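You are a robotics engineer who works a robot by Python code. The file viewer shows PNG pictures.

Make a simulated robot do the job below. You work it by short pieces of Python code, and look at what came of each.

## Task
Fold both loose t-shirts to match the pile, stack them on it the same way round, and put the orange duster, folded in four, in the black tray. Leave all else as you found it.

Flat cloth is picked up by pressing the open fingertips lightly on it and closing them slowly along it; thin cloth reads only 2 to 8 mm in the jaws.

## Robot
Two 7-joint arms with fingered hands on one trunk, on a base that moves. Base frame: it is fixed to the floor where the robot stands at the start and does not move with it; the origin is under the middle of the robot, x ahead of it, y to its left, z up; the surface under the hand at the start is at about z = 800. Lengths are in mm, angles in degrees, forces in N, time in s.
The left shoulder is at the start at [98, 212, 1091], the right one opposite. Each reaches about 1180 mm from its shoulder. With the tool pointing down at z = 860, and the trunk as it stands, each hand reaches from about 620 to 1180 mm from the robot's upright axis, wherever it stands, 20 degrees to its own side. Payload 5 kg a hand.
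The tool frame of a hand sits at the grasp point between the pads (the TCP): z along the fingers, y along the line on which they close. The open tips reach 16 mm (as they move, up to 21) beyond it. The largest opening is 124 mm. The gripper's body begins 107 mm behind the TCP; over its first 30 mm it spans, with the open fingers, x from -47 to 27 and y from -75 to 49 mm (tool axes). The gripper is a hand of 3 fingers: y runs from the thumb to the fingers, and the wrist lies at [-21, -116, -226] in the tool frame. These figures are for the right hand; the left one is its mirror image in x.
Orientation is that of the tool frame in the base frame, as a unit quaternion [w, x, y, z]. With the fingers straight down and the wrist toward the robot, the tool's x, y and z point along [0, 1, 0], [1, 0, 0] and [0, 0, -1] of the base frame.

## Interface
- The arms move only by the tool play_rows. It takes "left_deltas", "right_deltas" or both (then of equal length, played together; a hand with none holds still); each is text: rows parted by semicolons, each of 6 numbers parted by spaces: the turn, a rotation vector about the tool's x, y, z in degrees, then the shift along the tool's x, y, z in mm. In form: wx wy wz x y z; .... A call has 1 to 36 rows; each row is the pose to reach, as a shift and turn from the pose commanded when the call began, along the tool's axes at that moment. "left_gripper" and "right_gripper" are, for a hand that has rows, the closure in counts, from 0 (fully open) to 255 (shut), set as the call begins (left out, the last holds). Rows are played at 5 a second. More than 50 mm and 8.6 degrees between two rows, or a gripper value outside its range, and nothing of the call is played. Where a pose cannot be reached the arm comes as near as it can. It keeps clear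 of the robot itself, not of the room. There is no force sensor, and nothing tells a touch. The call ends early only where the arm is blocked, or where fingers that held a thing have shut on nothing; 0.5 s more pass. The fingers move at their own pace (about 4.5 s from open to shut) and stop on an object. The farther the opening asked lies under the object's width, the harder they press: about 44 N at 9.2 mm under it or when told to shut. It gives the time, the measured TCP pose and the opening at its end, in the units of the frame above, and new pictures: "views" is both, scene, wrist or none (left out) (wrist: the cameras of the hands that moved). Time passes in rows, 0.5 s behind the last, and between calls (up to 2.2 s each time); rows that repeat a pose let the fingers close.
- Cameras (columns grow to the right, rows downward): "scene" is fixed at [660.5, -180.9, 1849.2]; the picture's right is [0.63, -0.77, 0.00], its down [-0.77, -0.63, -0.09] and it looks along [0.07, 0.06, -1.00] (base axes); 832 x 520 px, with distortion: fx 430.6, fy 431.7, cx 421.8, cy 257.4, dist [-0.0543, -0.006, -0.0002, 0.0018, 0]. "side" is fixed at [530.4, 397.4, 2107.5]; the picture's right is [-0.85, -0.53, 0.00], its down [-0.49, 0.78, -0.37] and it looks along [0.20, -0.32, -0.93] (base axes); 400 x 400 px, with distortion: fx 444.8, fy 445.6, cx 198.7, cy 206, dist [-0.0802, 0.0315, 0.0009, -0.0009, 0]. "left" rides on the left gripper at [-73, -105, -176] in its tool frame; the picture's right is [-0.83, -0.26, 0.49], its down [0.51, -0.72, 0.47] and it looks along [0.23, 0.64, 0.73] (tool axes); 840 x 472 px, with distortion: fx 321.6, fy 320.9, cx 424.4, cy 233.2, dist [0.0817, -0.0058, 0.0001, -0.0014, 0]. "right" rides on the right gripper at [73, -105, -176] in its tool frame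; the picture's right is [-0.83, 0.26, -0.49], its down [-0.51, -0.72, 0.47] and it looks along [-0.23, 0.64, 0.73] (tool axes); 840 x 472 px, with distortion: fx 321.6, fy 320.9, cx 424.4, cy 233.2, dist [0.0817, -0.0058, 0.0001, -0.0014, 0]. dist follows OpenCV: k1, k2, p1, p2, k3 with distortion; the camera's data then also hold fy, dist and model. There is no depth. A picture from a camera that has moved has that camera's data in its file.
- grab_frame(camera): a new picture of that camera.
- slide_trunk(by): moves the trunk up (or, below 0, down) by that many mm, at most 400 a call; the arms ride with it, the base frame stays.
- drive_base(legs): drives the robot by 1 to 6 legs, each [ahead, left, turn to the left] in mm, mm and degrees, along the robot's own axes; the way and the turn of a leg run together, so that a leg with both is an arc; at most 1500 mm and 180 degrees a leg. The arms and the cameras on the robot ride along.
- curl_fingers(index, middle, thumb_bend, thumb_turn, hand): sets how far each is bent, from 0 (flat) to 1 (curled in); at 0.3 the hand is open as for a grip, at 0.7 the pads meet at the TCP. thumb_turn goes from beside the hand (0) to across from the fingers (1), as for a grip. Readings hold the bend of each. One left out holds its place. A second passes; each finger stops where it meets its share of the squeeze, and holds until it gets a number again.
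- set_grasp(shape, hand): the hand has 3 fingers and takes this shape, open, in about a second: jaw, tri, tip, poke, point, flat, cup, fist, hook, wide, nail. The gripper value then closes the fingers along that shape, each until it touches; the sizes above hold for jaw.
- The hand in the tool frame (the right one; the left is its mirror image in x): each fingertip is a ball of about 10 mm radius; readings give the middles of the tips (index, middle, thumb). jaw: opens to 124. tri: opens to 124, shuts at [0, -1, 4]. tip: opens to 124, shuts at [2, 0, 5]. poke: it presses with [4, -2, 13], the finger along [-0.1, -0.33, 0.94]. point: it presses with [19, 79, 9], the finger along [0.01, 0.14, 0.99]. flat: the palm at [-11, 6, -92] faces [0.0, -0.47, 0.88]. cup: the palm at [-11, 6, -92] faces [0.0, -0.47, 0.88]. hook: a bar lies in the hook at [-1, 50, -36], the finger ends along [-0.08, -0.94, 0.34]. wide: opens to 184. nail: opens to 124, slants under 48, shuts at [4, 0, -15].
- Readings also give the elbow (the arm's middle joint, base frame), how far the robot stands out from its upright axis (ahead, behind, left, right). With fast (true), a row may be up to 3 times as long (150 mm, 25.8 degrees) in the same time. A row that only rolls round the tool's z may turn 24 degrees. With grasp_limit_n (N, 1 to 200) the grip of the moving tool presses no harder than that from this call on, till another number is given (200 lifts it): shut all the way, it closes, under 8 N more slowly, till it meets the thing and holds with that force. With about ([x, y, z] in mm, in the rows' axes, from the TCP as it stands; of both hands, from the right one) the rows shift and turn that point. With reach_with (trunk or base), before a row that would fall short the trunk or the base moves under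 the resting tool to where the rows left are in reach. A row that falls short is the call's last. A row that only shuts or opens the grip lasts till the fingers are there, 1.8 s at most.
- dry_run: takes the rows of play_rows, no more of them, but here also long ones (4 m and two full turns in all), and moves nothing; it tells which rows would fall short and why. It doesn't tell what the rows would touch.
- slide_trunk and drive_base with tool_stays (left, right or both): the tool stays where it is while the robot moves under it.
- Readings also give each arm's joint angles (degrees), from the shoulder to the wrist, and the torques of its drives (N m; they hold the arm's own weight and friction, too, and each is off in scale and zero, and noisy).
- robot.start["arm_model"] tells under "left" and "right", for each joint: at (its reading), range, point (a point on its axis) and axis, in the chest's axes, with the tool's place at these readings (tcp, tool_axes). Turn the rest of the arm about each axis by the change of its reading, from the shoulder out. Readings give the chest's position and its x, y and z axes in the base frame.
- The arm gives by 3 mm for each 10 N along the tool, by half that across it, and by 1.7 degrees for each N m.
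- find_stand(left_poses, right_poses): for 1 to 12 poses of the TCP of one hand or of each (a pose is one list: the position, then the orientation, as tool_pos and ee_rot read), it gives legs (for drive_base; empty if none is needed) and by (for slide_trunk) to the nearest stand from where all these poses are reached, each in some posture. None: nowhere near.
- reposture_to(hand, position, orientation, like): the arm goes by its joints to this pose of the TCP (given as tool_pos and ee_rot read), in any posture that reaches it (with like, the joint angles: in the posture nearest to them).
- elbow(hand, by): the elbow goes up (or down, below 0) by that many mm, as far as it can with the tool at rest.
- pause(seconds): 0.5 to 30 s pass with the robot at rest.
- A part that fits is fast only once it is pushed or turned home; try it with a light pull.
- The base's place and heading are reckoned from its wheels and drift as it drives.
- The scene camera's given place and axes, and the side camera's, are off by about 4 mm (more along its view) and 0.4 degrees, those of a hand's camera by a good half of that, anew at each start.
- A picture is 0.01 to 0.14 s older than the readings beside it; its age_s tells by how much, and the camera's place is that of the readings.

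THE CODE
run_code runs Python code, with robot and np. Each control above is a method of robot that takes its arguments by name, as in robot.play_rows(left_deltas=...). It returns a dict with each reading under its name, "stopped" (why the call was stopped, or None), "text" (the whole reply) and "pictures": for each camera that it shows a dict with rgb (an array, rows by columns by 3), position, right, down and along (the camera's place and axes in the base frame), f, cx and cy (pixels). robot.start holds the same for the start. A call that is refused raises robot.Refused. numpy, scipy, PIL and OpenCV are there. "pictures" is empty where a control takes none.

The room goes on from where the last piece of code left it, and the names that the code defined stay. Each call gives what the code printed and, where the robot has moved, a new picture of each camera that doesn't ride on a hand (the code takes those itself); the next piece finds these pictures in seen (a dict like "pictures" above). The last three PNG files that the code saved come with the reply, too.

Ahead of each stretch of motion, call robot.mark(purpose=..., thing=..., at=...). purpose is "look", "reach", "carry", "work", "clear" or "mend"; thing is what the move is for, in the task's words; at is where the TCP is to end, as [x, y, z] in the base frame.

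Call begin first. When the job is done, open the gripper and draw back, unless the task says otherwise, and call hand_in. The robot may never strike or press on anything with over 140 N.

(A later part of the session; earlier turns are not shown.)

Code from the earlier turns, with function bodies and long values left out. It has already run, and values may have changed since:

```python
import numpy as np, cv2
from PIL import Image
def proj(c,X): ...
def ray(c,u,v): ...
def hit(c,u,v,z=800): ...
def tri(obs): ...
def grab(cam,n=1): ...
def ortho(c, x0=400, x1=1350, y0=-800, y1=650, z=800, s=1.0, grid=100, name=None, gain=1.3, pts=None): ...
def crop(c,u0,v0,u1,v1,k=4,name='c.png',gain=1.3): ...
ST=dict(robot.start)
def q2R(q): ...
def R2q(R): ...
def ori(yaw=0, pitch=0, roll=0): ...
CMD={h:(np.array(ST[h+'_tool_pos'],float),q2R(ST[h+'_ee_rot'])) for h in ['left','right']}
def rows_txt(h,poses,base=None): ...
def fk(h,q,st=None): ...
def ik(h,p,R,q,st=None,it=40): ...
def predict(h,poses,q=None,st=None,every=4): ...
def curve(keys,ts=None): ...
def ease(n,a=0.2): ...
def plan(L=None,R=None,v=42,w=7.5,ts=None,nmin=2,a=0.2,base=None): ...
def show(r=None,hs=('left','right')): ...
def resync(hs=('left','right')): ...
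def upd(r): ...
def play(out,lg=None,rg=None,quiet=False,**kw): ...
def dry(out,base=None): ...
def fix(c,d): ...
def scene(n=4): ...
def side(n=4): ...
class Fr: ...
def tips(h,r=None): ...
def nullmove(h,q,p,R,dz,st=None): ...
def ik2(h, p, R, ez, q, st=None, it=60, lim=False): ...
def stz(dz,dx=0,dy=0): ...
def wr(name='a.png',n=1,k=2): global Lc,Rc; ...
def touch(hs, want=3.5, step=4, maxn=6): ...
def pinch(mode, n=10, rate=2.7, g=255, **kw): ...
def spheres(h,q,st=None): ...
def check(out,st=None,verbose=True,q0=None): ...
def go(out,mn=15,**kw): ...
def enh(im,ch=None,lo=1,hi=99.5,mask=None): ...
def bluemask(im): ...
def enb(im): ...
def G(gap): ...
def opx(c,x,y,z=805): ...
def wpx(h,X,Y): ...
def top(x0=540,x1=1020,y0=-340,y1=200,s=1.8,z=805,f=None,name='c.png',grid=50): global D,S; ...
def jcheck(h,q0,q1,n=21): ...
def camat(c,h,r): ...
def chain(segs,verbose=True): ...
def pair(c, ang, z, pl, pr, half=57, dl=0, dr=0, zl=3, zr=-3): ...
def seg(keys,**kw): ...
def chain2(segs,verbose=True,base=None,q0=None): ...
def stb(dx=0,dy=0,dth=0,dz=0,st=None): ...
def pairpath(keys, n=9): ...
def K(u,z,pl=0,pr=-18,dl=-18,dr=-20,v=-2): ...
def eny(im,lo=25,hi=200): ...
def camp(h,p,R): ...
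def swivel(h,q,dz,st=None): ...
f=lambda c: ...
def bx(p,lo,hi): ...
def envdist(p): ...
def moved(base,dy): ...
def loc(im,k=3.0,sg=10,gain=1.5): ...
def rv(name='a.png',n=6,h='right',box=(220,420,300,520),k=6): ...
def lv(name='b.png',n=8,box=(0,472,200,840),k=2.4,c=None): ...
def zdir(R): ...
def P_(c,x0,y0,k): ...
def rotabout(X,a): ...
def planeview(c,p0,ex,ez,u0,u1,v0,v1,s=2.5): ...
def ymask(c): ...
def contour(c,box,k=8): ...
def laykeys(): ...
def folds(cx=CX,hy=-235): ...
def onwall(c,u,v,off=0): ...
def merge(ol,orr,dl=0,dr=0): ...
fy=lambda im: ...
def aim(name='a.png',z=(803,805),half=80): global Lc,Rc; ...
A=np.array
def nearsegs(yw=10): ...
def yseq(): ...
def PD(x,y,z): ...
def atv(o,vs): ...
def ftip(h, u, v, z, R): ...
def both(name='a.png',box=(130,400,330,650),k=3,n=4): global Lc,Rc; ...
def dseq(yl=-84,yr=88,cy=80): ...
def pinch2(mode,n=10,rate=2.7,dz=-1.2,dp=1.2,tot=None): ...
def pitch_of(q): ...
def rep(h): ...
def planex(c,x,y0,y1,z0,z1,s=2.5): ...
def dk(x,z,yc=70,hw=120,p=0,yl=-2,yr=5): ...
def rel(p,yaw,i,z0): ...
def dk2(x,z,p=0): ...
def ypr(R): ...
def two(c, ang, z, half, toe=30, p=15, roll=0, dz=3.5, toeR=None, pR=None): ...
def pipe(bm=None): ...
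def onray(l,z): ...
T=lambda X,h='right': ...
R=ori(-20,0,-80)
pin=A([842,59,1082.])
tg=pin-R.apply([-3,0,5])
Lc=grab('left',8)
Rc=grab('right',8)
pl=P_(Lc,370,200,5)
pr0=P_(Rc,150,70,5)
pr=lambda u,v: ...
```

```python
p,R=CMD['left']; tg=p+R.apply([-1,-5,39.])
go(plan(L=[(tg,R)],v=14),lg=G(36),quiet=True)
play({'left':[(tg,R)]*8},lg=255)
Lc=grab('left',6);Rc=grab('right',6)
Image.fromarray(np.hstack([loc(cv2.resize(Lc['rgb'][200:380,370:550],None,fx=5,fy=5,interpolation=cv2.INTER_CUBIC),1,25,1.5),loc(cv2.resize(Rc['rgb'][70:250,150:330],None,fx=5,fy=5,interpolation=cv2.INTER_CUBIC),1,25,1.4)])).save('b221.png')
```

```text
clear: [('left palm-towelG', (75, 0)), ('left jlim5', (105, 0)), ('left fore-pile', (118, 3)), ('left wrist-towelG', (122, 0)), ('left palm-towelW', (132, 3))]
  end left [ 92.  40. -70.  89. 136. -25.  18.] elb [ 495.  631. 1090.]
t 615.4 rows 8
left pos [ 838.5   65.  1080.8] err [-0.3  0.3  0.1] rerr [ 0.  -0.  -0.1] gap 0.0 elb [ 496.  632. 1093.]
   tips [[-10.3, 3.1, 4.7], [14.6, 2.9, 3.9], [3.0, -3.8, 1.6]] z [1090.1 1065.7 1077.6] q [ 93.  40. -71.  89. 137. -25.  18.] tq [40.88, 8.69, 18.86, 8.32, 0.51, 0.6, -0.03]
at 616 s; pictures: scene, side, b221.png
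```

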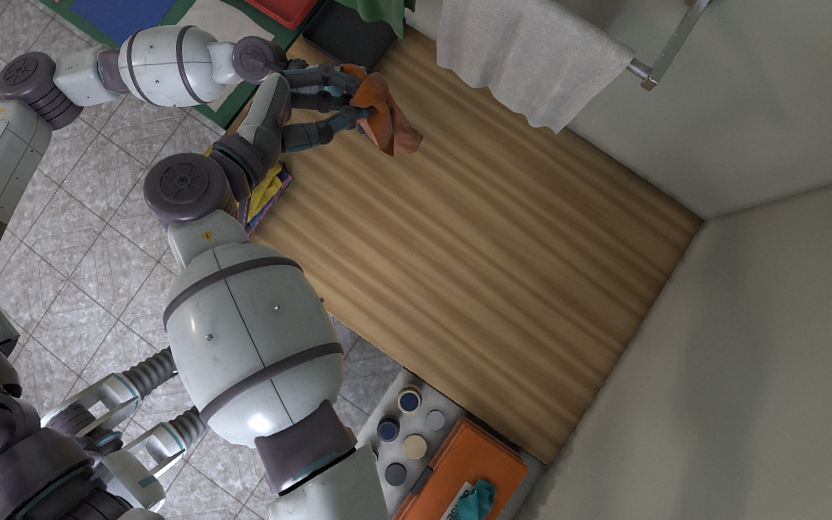

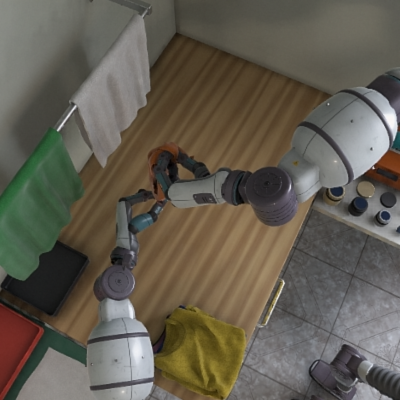

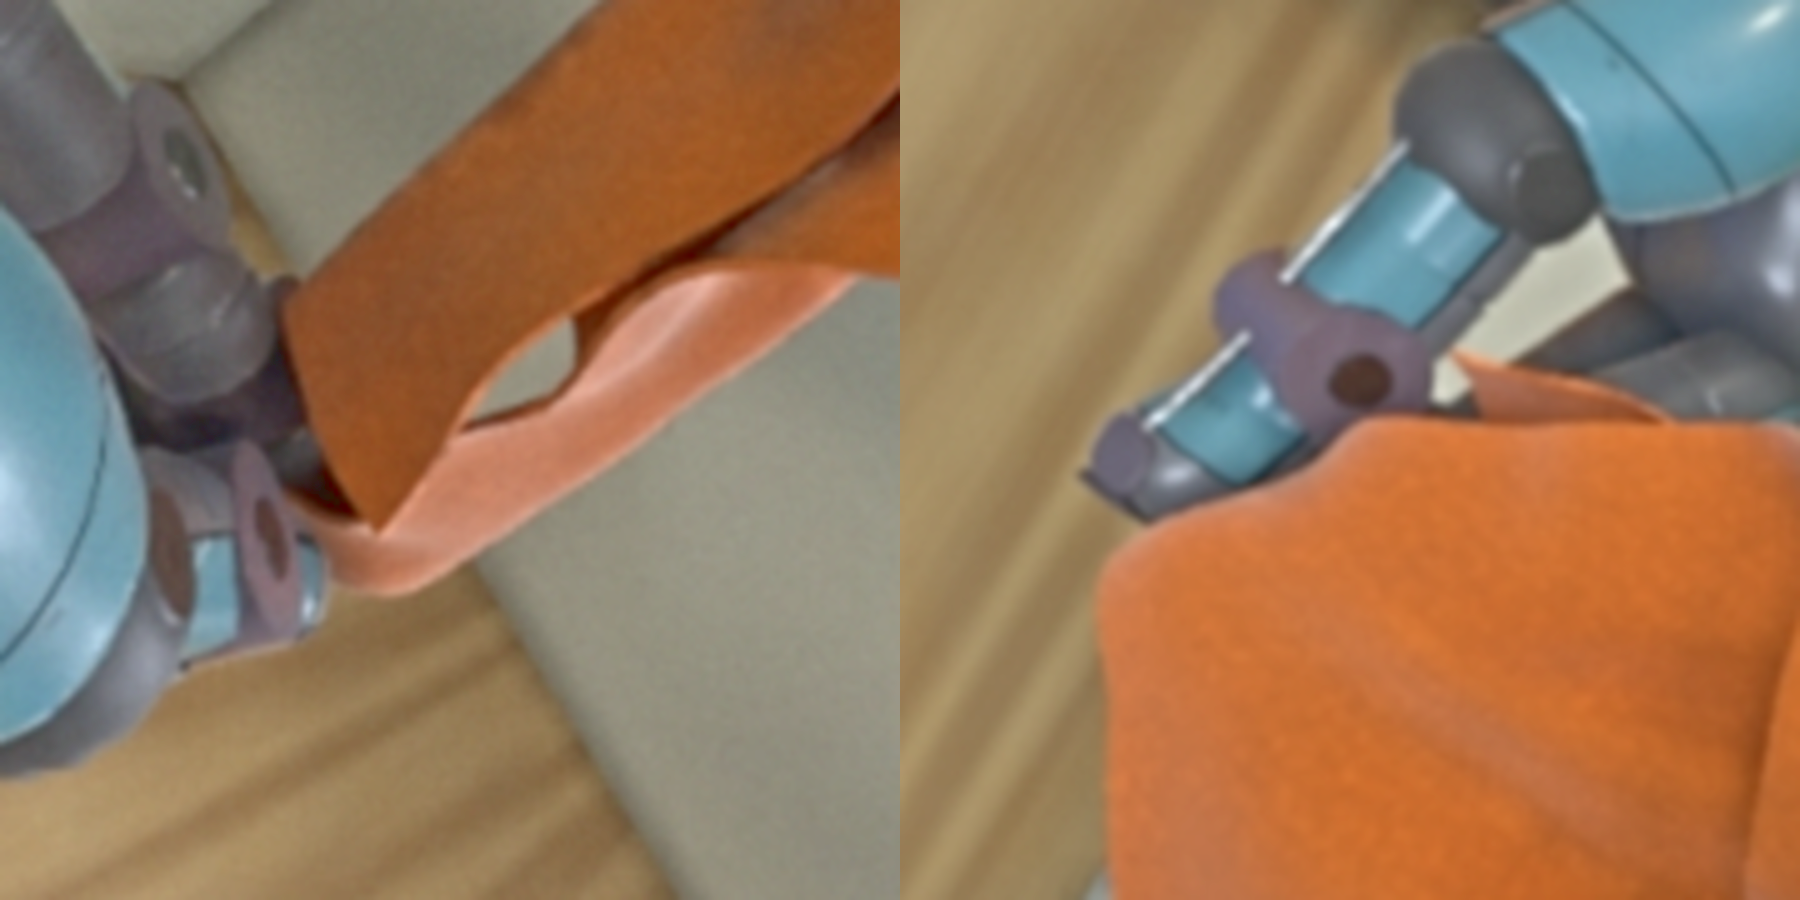

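```python
s1=dict(L=[(A([838,120,1130.]),ori(-24,3,-72)),(A([835,175,1240.]),ori(-30,8,-58))],R=[(A([808,35,1230.]),ori(62,-10,-65)),(A([805,25,1170.]),ori(66,-8,-58))],v=25)
s2=dict(L=[(A([830,170,1340.]),ori(-35,12,-48))],R=[(A([760,0,1150.]),ori(68,-6,-55)),(A([720,60,1095.]),ori(80,-5,-55))],v=25)
chain2([s1,s2])
robot.mark(purpose='mend',thing='orange duster',at=[835,175,1240])
go(plan(**s1))
Lc=grab('left',4);Rc=grab('right',4); S=scene()
Image.fromarray(np.vstack([Lc['rgb'],Rc['rgb']])).save('w222.png')
```

```text
clear: [('right jlim1', (76, 0)), ('left palm-towelG', (83, 5)), ('right jlim4', (95, 7)), ('left palm-rail', (101, 8)), ('left jlim5', (109, 0))]
  end left [111.  48. -72.  88. 130. -47.  17.] elb [ 487.  682. 1220.]
  end right [ 145.   44. -112.  120.   46.  -52.    5.] elb [ 400. -375. 1403.]
clear: [('right jlim4', (50, 7)), ('right elbow-rrail', (57, 6)), ('left palm-towelG', (86, 0)), ('left palm-rail', (101, 0)), ('left wrist-towelG', (118, 0))]
  end left [122.  45. -71.  84. 127. -54.  17.] elb [ 501.  661. 1282.]
  end right [ 139.   50. -113.  131.   37.  -43.    5.] elb [ 378. -414. 1352.]
clear: [('right jlim1', (76, 0)), ('left palm-towelG', (83, 5)), ('right jlim4', (95, 7)), ('left palm-rail', (101, 8)), ('left jlim5', (109, 0))]
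  end left [111.  48. -72.  88. 130. -47.  17.] elb [ 487.  682. 1220.]
  end right [ 145.   44. -112.  120.   46.  -52.    5.] elb [ 400. -375. 1403.]
t 618.1 rows 10
left pos [ 834.8  175.4 1239.8] err [-0.2  0.4 -0.2] rerr [ 0.1 -0.4 -0.1] gap 0.0 elb [ 487.  682. 1218.]
   tips [[-9.5, 3.5, 4.5], [15.0, 4.2, 4.6], [2.5, -2.8, 2.2]] z [1246.  1225.3 1236.2] q [111.  48. -71.  88. 131. -47.  17.] tq [39.69, 4.99, 19.59, 4.12, 1.05, 1.17, 0.02]
right pos [ 805.9   24.3 1169.4] err [ 0.9 -0.7 -0.6] rerr [-0.1 -0.1  0.1] gap 0.0 elb [ 400. -377. 1398.]
   tips [[9.9, 5.5, 6.1], [-16.5, 1.7, 3.9], [-0.3, -10.0, 4.1]] z [1157.1 1181.  1168.9] q [ 144.   44. -112.  120.   45.  -52.    4.] tq [37.03, -7.15, 14.36, -7.81, -0.9, 0.05, 0.02]
at 621 s; pictures: scene, side, w222.png
```

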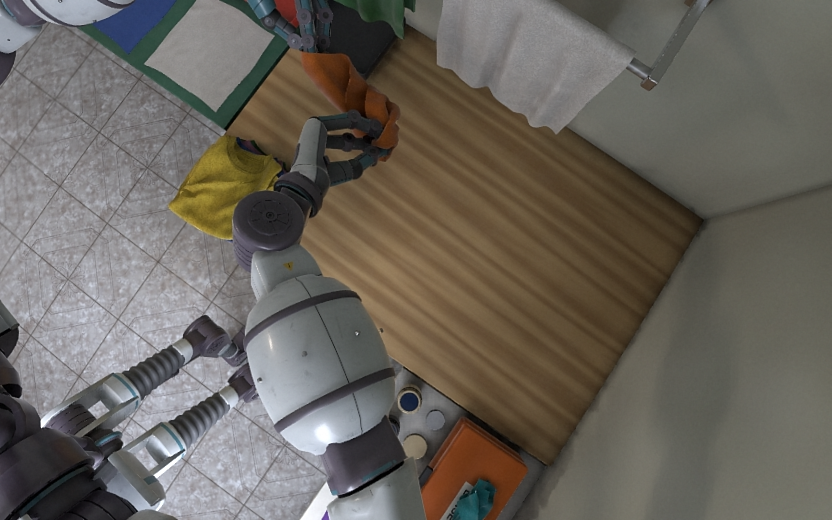

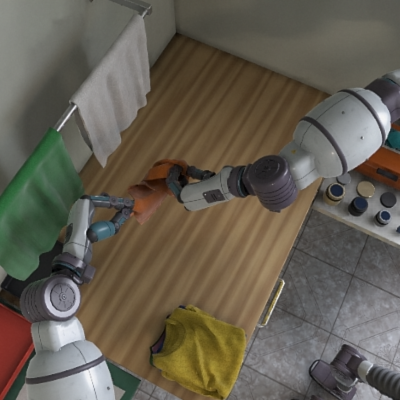

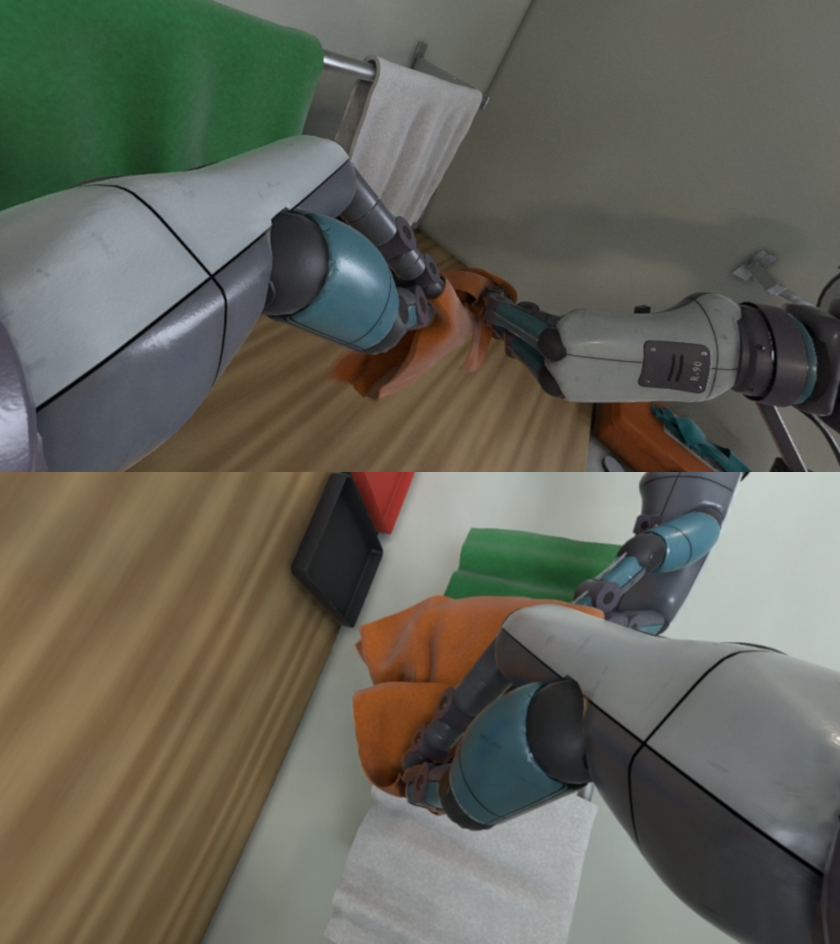

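```python
p,R=CMD['right']
s1=dict(R=[(p+A([-12,6,-8.]),R)],L=[(CMD['left'][0]+A([0,0,12.]),CMD['left'][1])],v=4,nmin=6)
s2=dict(L=[(A([830,170,1335.]),ori(-35,12,-48))],R=[(A([750,30,1150.]),ori(68,-6,-58)),(A([725,110,1110.]),ori(80,-8,-62))],v=25)
chain2([s1,s2])
robot.mark(purpose='mend',thing='orange duster',at=[725,110,1110])
go(plan(**s1),rg=G(38),quiet=True); go(plan(**s2))
Lc=grab('left',4);Rc=grab('right',4); S=scene()
Image.fromarray(np.vstack([Lc['rgb'],Rc['rgb']])).save('w223.png')
```

```text
clear: [('left palm-towelG', (86, 5)), ('right jlim4', (88, 5)), ('left palm-rail', (101, 5)), ('right elbow-rrail', (115, 5)), ('left wrist-towelG', (118, 0))]
  end left [112.  48. -71.  88. 130. -47.  18.] elb [ 488.  681. 1225.]
  end right [ 144.   44. -112.  122.   44.  -54.    6.] elb [ 402. -376. 1397.]
clear: [('right jlim4', (47, 6)), ('right elbow-rrail', (81, 4)), ('left palm-towelG', (86, 0)), ('left palm-rail', (101, 0)), ('left wrist-towelG', (118, 0))]
  end left [121.  45. -71.  85. 126. -54.  17.] elb [ 501.  662. 1279.]
  end right [ 138.   43. -112.  132.   29.  -51.    9.] elb [ 423. -370. 1363.]
clear: [('left palm-towelG', (86, 5)), ('right jlim4', (88, 5)), ('left palm-rail', (101, 5)), ('right elbow-rrail', (115, 5)), ('left wrist-towelG', (118, 0))]
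  end left [112.  48. -71.  88. 130. -47.  18.] elb [ 488.  681. 1225.]
  end right [ 144.   44. -112.  122.   44.  -54.    6.] elb [ 402. -376. 1397.]
clear: [('right jlim4', (47, 6)), ('right elbow-rrail', (80, 4)), ('left palm-towelG', (86, 0)), ('left palm-rail', (101, 0)), ('left wrist-towelG', (118, 0))]
  end left [121.  45. -71.  85. 126. -54.  17.] elb [ 501.  662. 1278.]
  end right [ 138.   43. -112.  132.   29.  -51.    9.] elb [ 423. -370. 1362.]
t 624.8 rows 9
left pos [ 829.8  170.5 1335. ] err [-0.2  0.5  0. ] rerr [ 0.1 -0.2  0.1] gap 0.0 elb [ 500.  663. 1281.]
   tips [[-8.4, 0.3, 3.7], [19.2, 5.0, 5.0], [6.1, 1.5, 0.1]] z [1338.8 1318.8 1330.8] q [121.  45. -72.  85. 127. -54.  16.] tq [41.51, 2.28, 18.42, 2.57, 0.82, 1.35, 0.12]
right pos [ 725.2  109.3 1109.2] err [ 0.2 -0.7 -0.8] rerr [0.1 0.1 0.1] gap 38.8 elb [ 423. -369. 1364.]
   tips [[7.8, 28.7, 5.2], [-16.2, 28.8, 4.8], [0.6, -29.4, 4.0]] z [1096.  1117.1 1110.9] q [ 138.   42. -112.  132.   29.  -51.   10.] tq [33.91, -4.65, 13.27, -6.03, -1.04, -0.16, 0.08]
at 631 s; pictures: scene, side, w223.png
```

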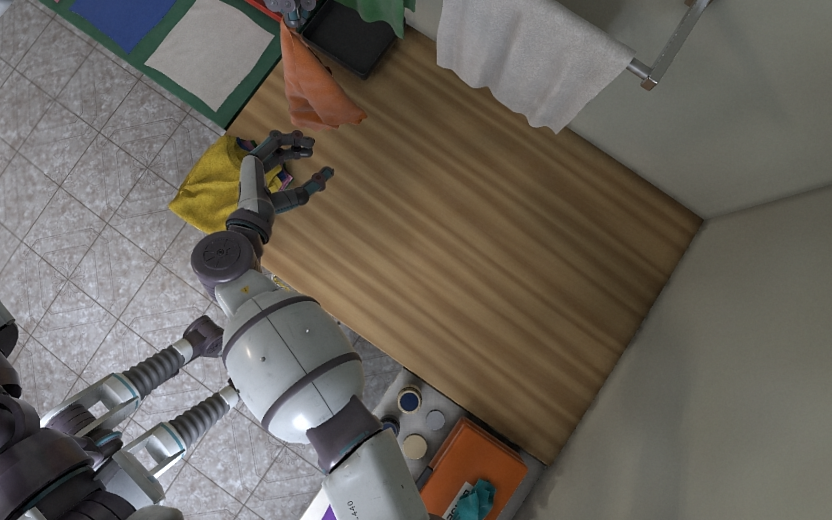

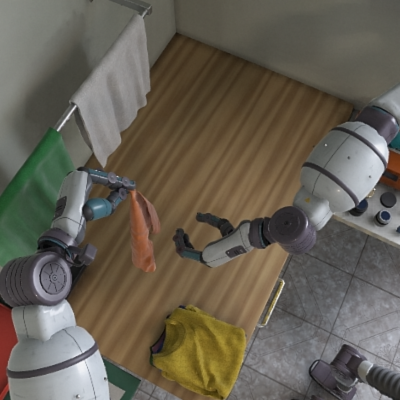

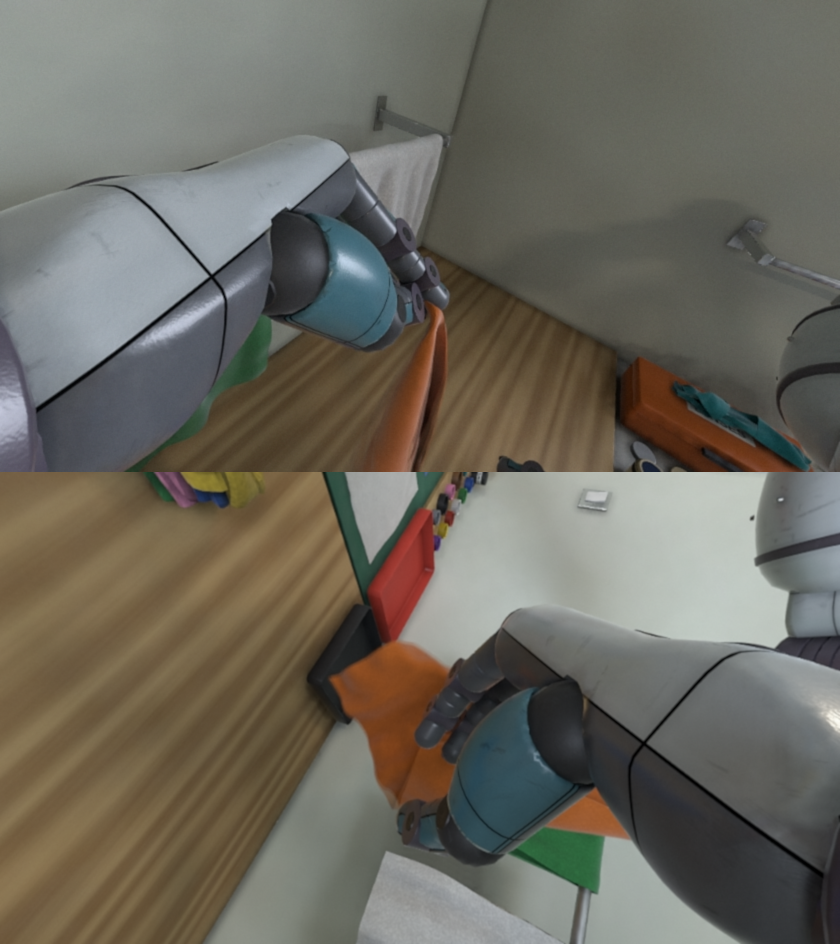

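```python
Lc=grab('left',4);Rc=grab('right',8); S=scene(); D=side()
Image.fromarray(loc(cv2.resize(Rc['rgb'][150:390,300:640],None,fx=4,fy=4,interpolation=cv2.INTER_CUBIC),1,25,1.4)).save('r224.png')
Image.fromarray(np.hstack([loc(cv2.resize(S['rgb'][0:140,260:390],None,fx=7,fy=7,interpolation=cv2.INTER_CUBIC),1,25,1.4),loc(cv2.resize(D['rgb'][160:300,100:220],None,fx=7,fy=7,interpolation=cv2.INTER_CUBIC),1,25,1.4)])).save('s224.png')
Image.fromarray(loc(cv2.resize(Lc['rgb'][220:472,330:520],None,fx=4,fy=4,interpolation=cv2.INTER_CUBIC),1,25,1.4)).save('l224.png')
```

```text
at 632 s; pictures: r224.png, s224.png, l224.png
```

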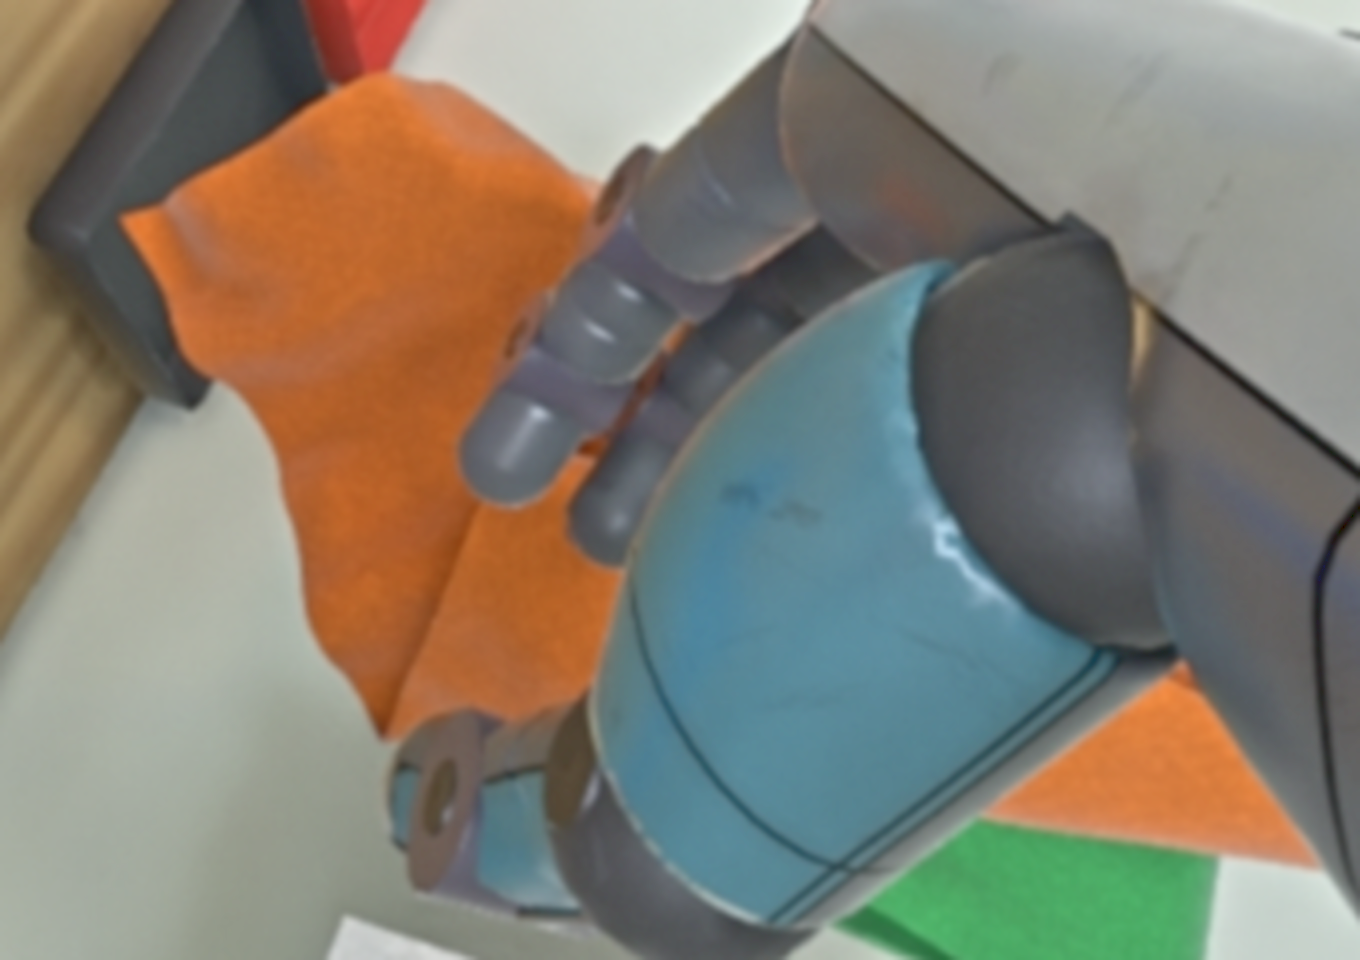

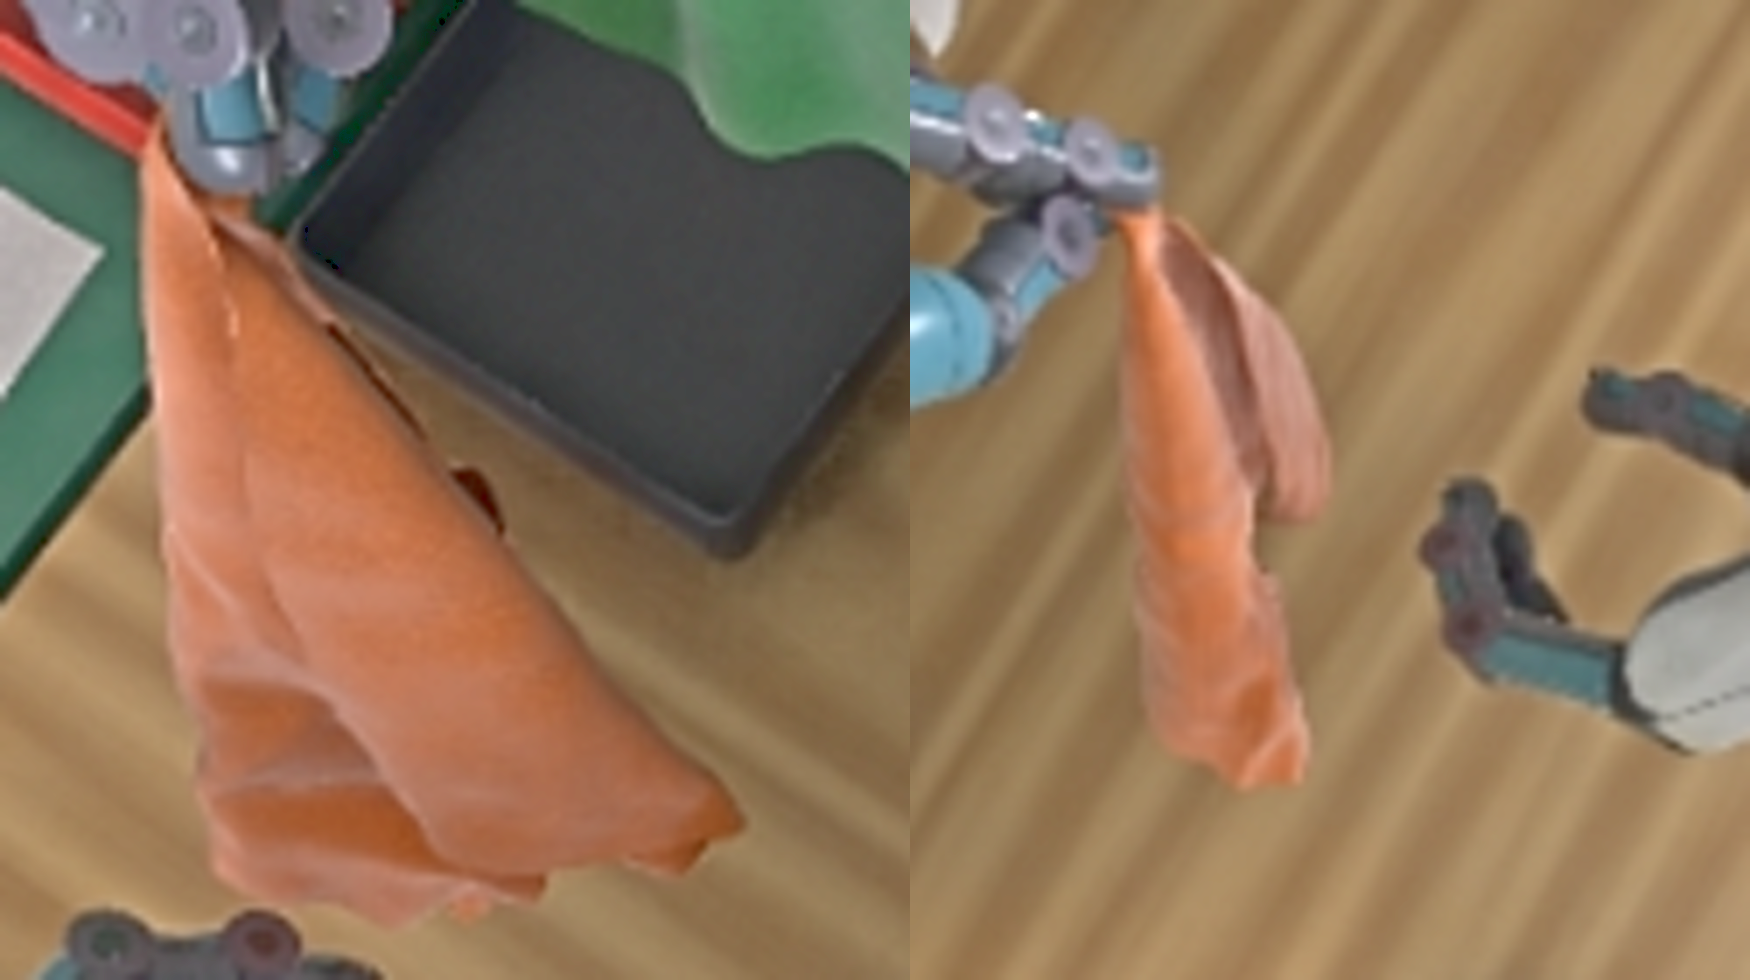

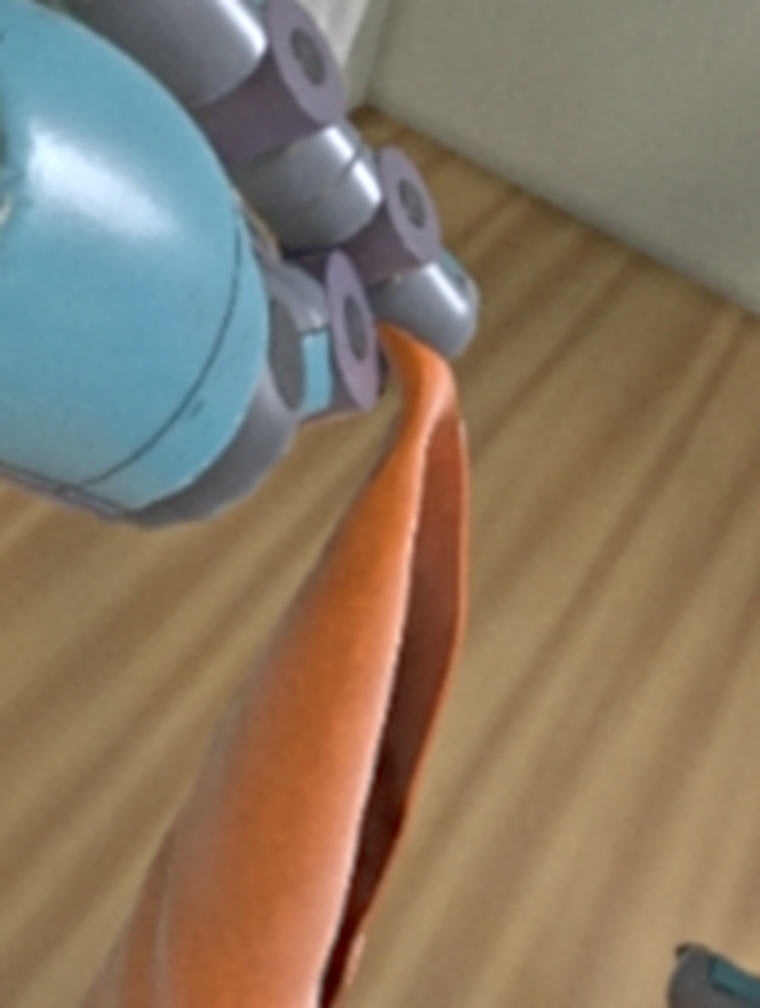

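```python
ps=P_(S,260,0,7); pd0=P_(D,100,160,7); pd=lambda u,v:pd0(u-910,v); pr=P_(Rc,300,150,4)
for s_,d_ in (((445,862),(1262,518)),((445,862),(1318,520)),((745,825),(1318,520)),((690,872),(1318,520)),((215,870),(1170,750)),((400,920),(1240,790)),((480,910),(1300,780)),((545,885),(1270,575))):
    X,e=tri([ps(*s_),pd(*d_)]); print(s_,d_,X.round(),np.round(e,1),((proj(Rc,X)-[300,150]+.5)*4).round())
im=np.ascontiguousarray(loc(cv2.resize(Rc['rgb'][150:390,300:640],None,fx=4,fy=4,interpolation=cv2.INTER_CUBIC),1,25,1.4))
for l,col in (((445,862),(255,0,0)),((745,825),(0,0,255)),((690,872),(0,255,0)),((215,870),(255,255,0)),((480,910),(255,0,255)),((310,680),(0,255,255))):
    c,u,v=ps(*l); d=ray(c,u,v)
    for z in range(920,1200,10):
        X=c['position']+d*(z-c['position'][2])/d[2]; q=proj(Rc,X); q=(int((q[0]-300+.5)*4),int((q[1]-150+.5)*4)); cv2.circle(im,q,3,col,-1)
        if z%40==0: cv2.putText(im,str(tuple(int(t) for t in X)),(q[0]+4,q[1]-4),0,.4,col,1)
Image.fromarray(im).save('r225.png')
```

```text
(445, 862) (1262, 518) [ 803.  166. 1069.] [8.5 8.5] [452. 442.]
(445, 862) (1318, 520) [ 793.  160. 1079.] [0.4 0.4] [477. 460.]
(745, 825) (1318, 520) [846. 137. 984.] [28.1 28.1] [136. 497.]
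(690, 872) (1318, 520) [834. 139. 988.] [17.8 17.8] [142. 477.]
(215, 870) (1170, 750) [ 781.  243. 1022.] [22. 22.] [406. 108.]
(400, 920) (1240, 790) [797. 230. 919.] [0.2 0.2] [68. 72.]
(480, 910) (1300, 780) [800. 214. 909.] [17.4 17.4] [  8. 108.]
(545, 885) (1270, 575) [818. 168. 997.] [1.9 1.9] [215. 371.]
at 632 s; pictures: r225.png
```

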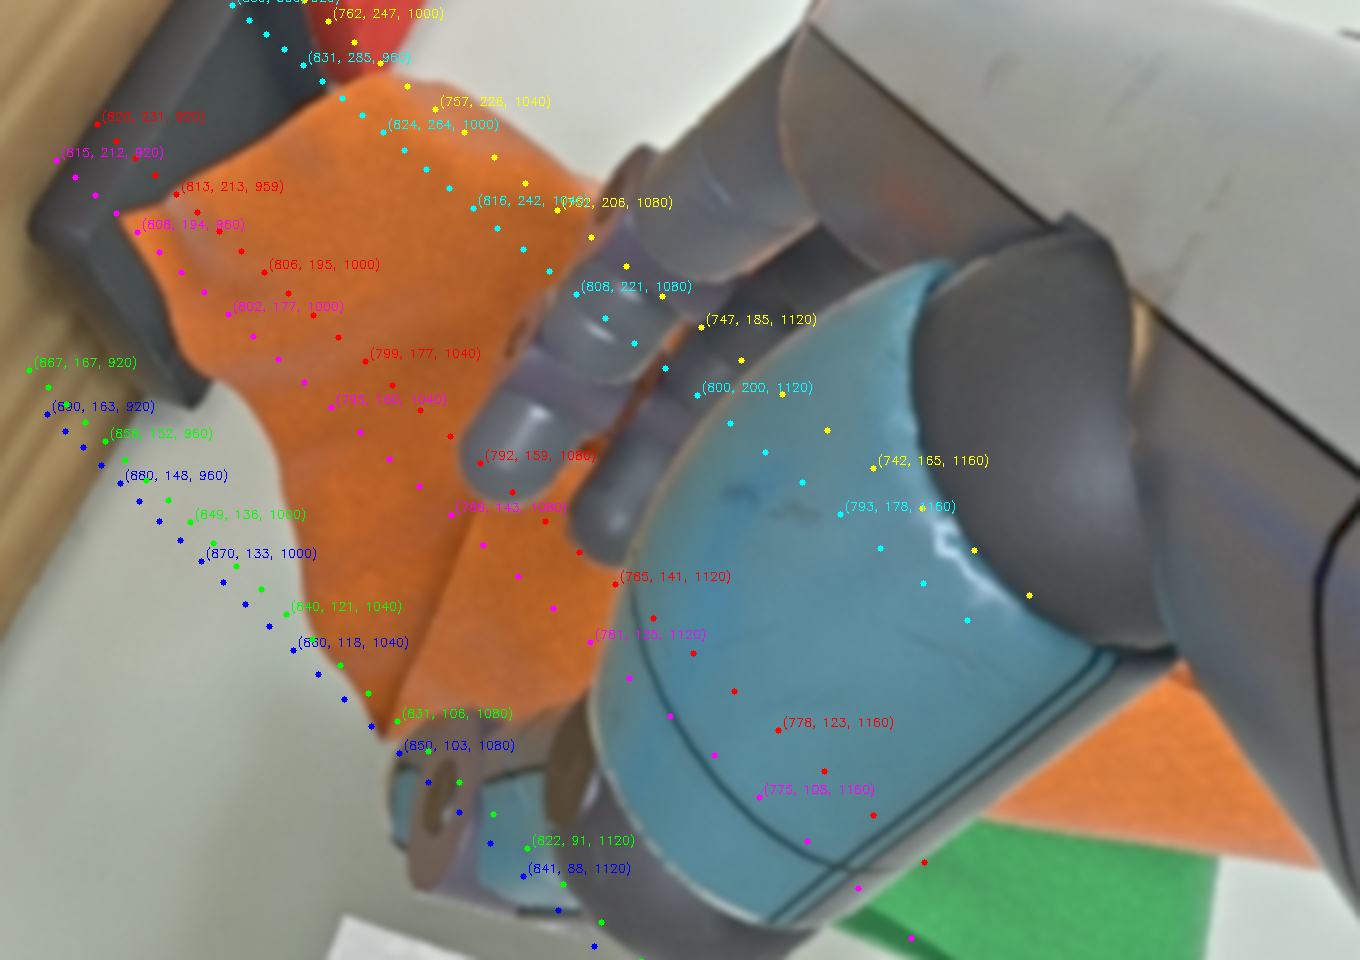

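```python
R=ori(62,-8,-78); print(zdir(R).round(2),R.apply([0,1,0]).round(2))
pin=A([802,149,1090.]); tg=pin-R.apply([-2,0,5]); pre=tg-A([0.72,-0.62,-0.12])*62; print(tg.round(),pre.round())
chain2([dict(R=[(pre,R)]),dict(R=[(tg,R)])])
robot.mark(purpose='reach',thing='orange duster',at=[float(v) for v in tg.round()])
go(plan(R=[(pre+A([-18,-22,3.]),ori(68,-8,-72)),(pre+A([-6,-8,0]),R)],v=20),rg=G(27))
print(ST['left_fingertips'])
Rc=grab('right',8); S=scene(); D=side()
Image.fromarray(loc(cv2.resize(Rc['rgb'][200:420,330:580],None,fx=5,fy=5,interpolation=cv2.INTER_CUBIC),1,25,1.4)).save('r226.png')
Image.fromarray(np.hstack([loc(cv2.resize(S['rgb'][20:160,260:390],None,fx=7,fy=7,interpolation=cv2.INTER_CUBIC),1,25,1.4),loc(cv2.resize(D['rgb'][160:300,100:220],None,fx=7,fy=7,interpolation=cv2.INTER_CUBIC),1,25,1.4)])).save('s226.png')
```

```text
[ 0.85 -0.48 -0.21] [ 0.46  0.87 -0.14]
[ 797.  151. 1089.] [ 753.  190. 1097.]
clear: [('right jlim4', (51, 0)), ('right elbow-rrail', (132, 0)), ('right cam-pile', (161, 3)), ('right palm-pile', (185, 3)), ('right upper-rrail', (212, 0))]
  end right [ 130.   21. -112.  124.   14.  -84.   21.] elb [ 528. -216. 1336.]
clear: [('right jlim4', (85, 0)), ('right cam-pile', (164, 0)), ('right palm-pile', (181, 1)), ('right elbow-rrail', (216, 1)), ('right wrist-pile', (222, 0))]
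  end right [ 130.   25. -113.  121.   12.  -76.   20.] elb [ 514. -251. 1331.]
clear: [('right jlim4', (49, 0)), ('right elbow-rrail', (119, 0)), ('right cam-pile', (164, 6)), ('right palm-pile', (185, 6)), ('right upper-rrail', (202, 0))]
  end right [ 131.   22. -112.  126.   14.  -84.   21.] elb [ 525. -223. 1338.]
t 634.2 rows 7
right pos [ 747.1  180.5 1095.7] err [ 0.5 -1.3 -0.8] rerr [-0.1  0.2  0.1] gap 26.9 elb [ 524. -226. 1335.]
   tips [[8.6, 22.8, 5.2], [-16.2, 23.3, 4.9], [0.1, -23.7, 3.8]] z [1083.1 1107.1 1098.1] q [ 130.   22. -112.  126.   14.  -84.   21.] tq [38.59, -1.33, 13.12, -3.71, -1.51, -0.85, 0.1]
[[-8.4, 0.3, 3.7], [19.2, 5.0, 5.0], [6.1, 1.5, 0.1]]
at 635 s; pictures: scene, side, r226.png, s226.png
```

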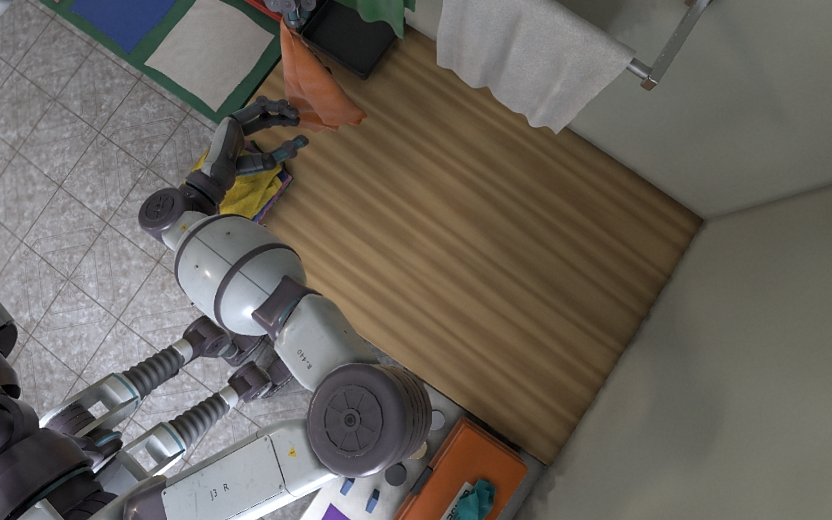

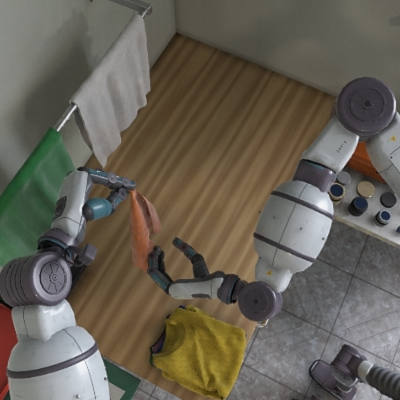

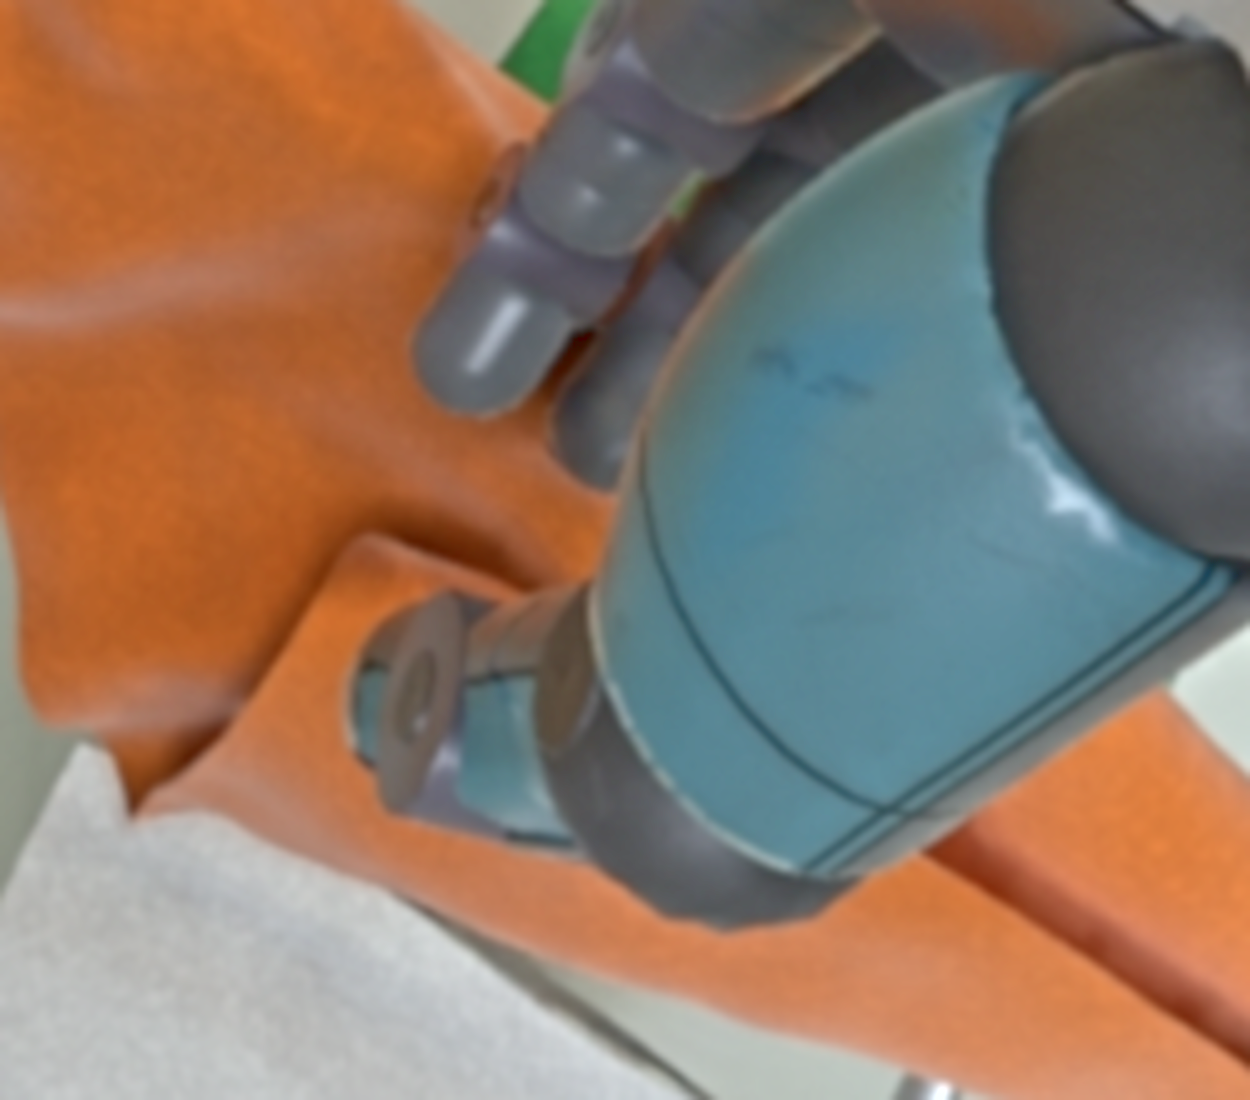

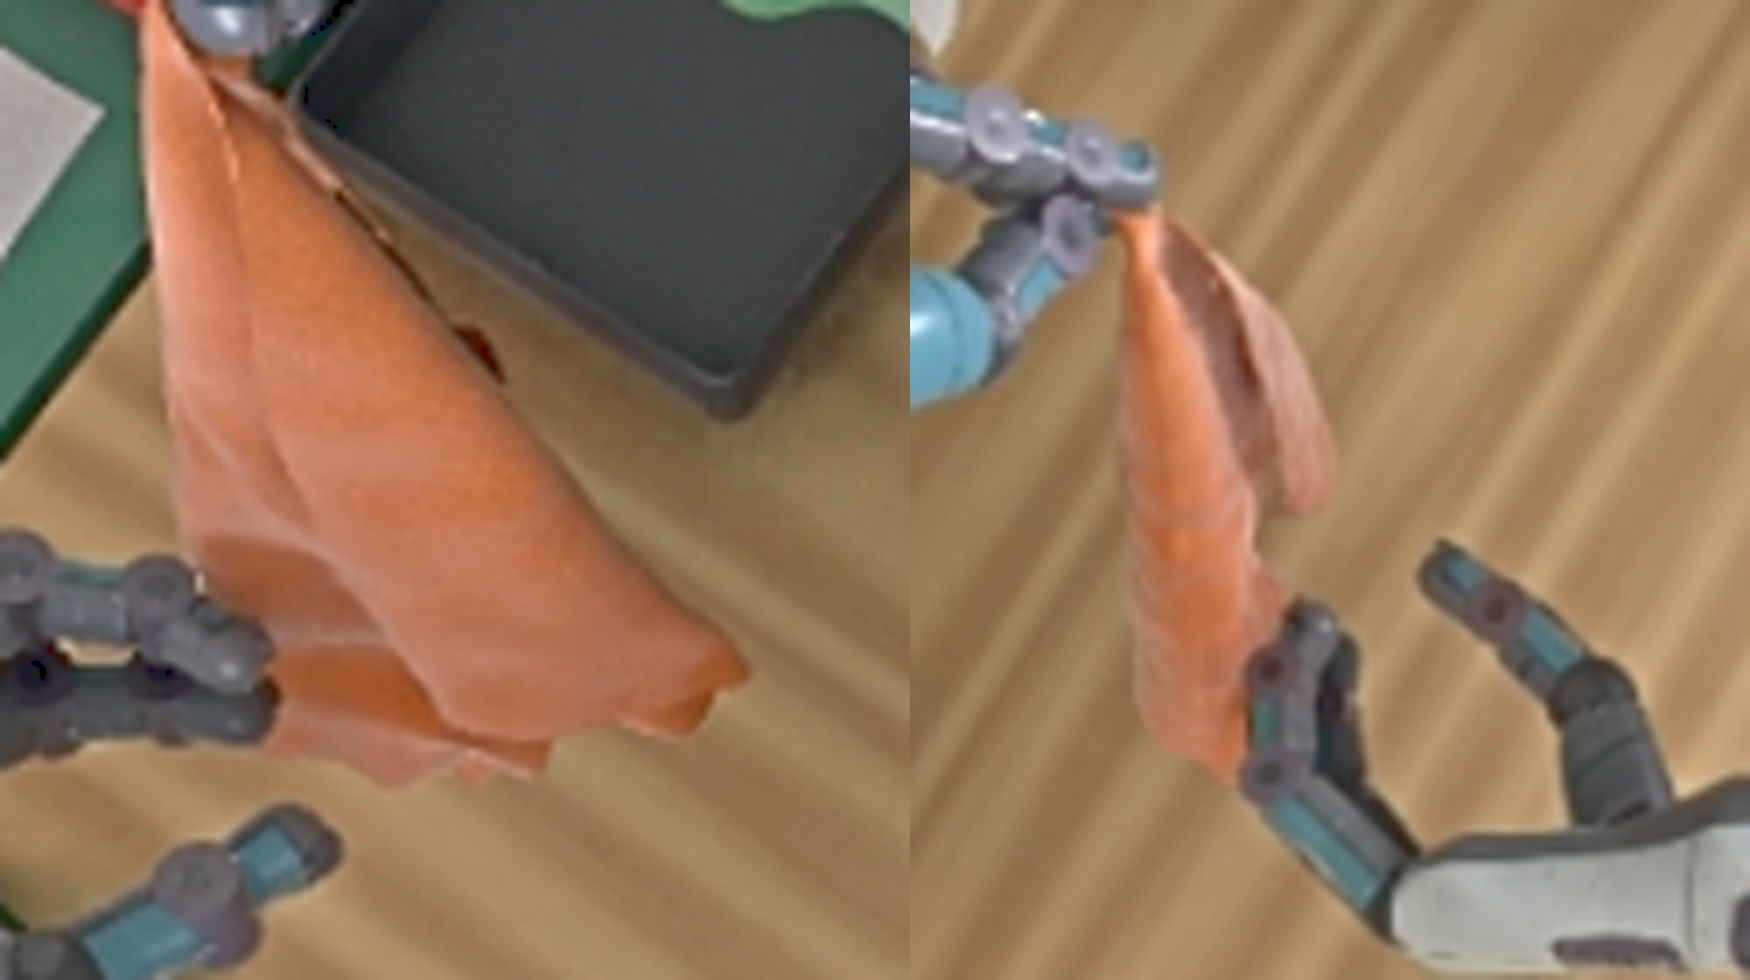

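```python
ps=P_(S,260,20,7); pd0=P_(D,100,160,7); pd=lambda u,v:pd0(u-910,v); pr=P_(Rc,330,200,5)
for obs in ([ps(450,722),pd(1320,515),pr(362,540)],[ps(450,722),pr(362,540)],[ps(435,700),pr(372,535)],[pd(1278,510),pr(372,535)],[pd(1320,515),pr(362,540)],[ps(750,680),pr(132,820)],[ps(620,722),pr(230,725)]):
    X,e=tri(obs); print(X.round(),np.round(e,1),T(X))
for nm,t in zip('imt',tips('right')): print(nm,t.round(),((proj(S,t)-[260,20]+.5)*7).round(),((proj(D,t)-[100,160]+.5)*7+[910,0]).round())
Image.fromarray(loc(cv2.resize(Rc['rgb'][285:345,380:460],None,fx=14,fy=14,interpolation=cv2.INTER_CUBIC),2,50,1.5)).save('r227.png')
```

```text
[ 792.  161. 1085.] [5.  2.3 6.8] [ 0.  5. 51.]
[ 793.  163. 1084.] [5.8 5.8] [ 1.  7. 52.]
[ 795.  166. 1086.] [3.4 3.4] [-2. 10. 51.]
[ 803.  168. 1088.] [1.4 1.4] [-6. 15. 57.]
[ 790.  164. 1088.] [4. 4.] [-2.  6. 48.]
[ 854.  104. 1077.] [0.5 0.5] [ -6. -16. 133.]
[ 823.  126. 1082.] [4.1 4.1] [ -3. -11.  95.]
i [ 760.  198. 1083.] [254. 723.] [1333.  655.]
m [ 766.  199. 1107.] [240. 666.] [1310.  628.]
t [ 739.  158. 1098.] [299. 852.] [1446.  578.]
at 635 s; pictures: r227.png
```

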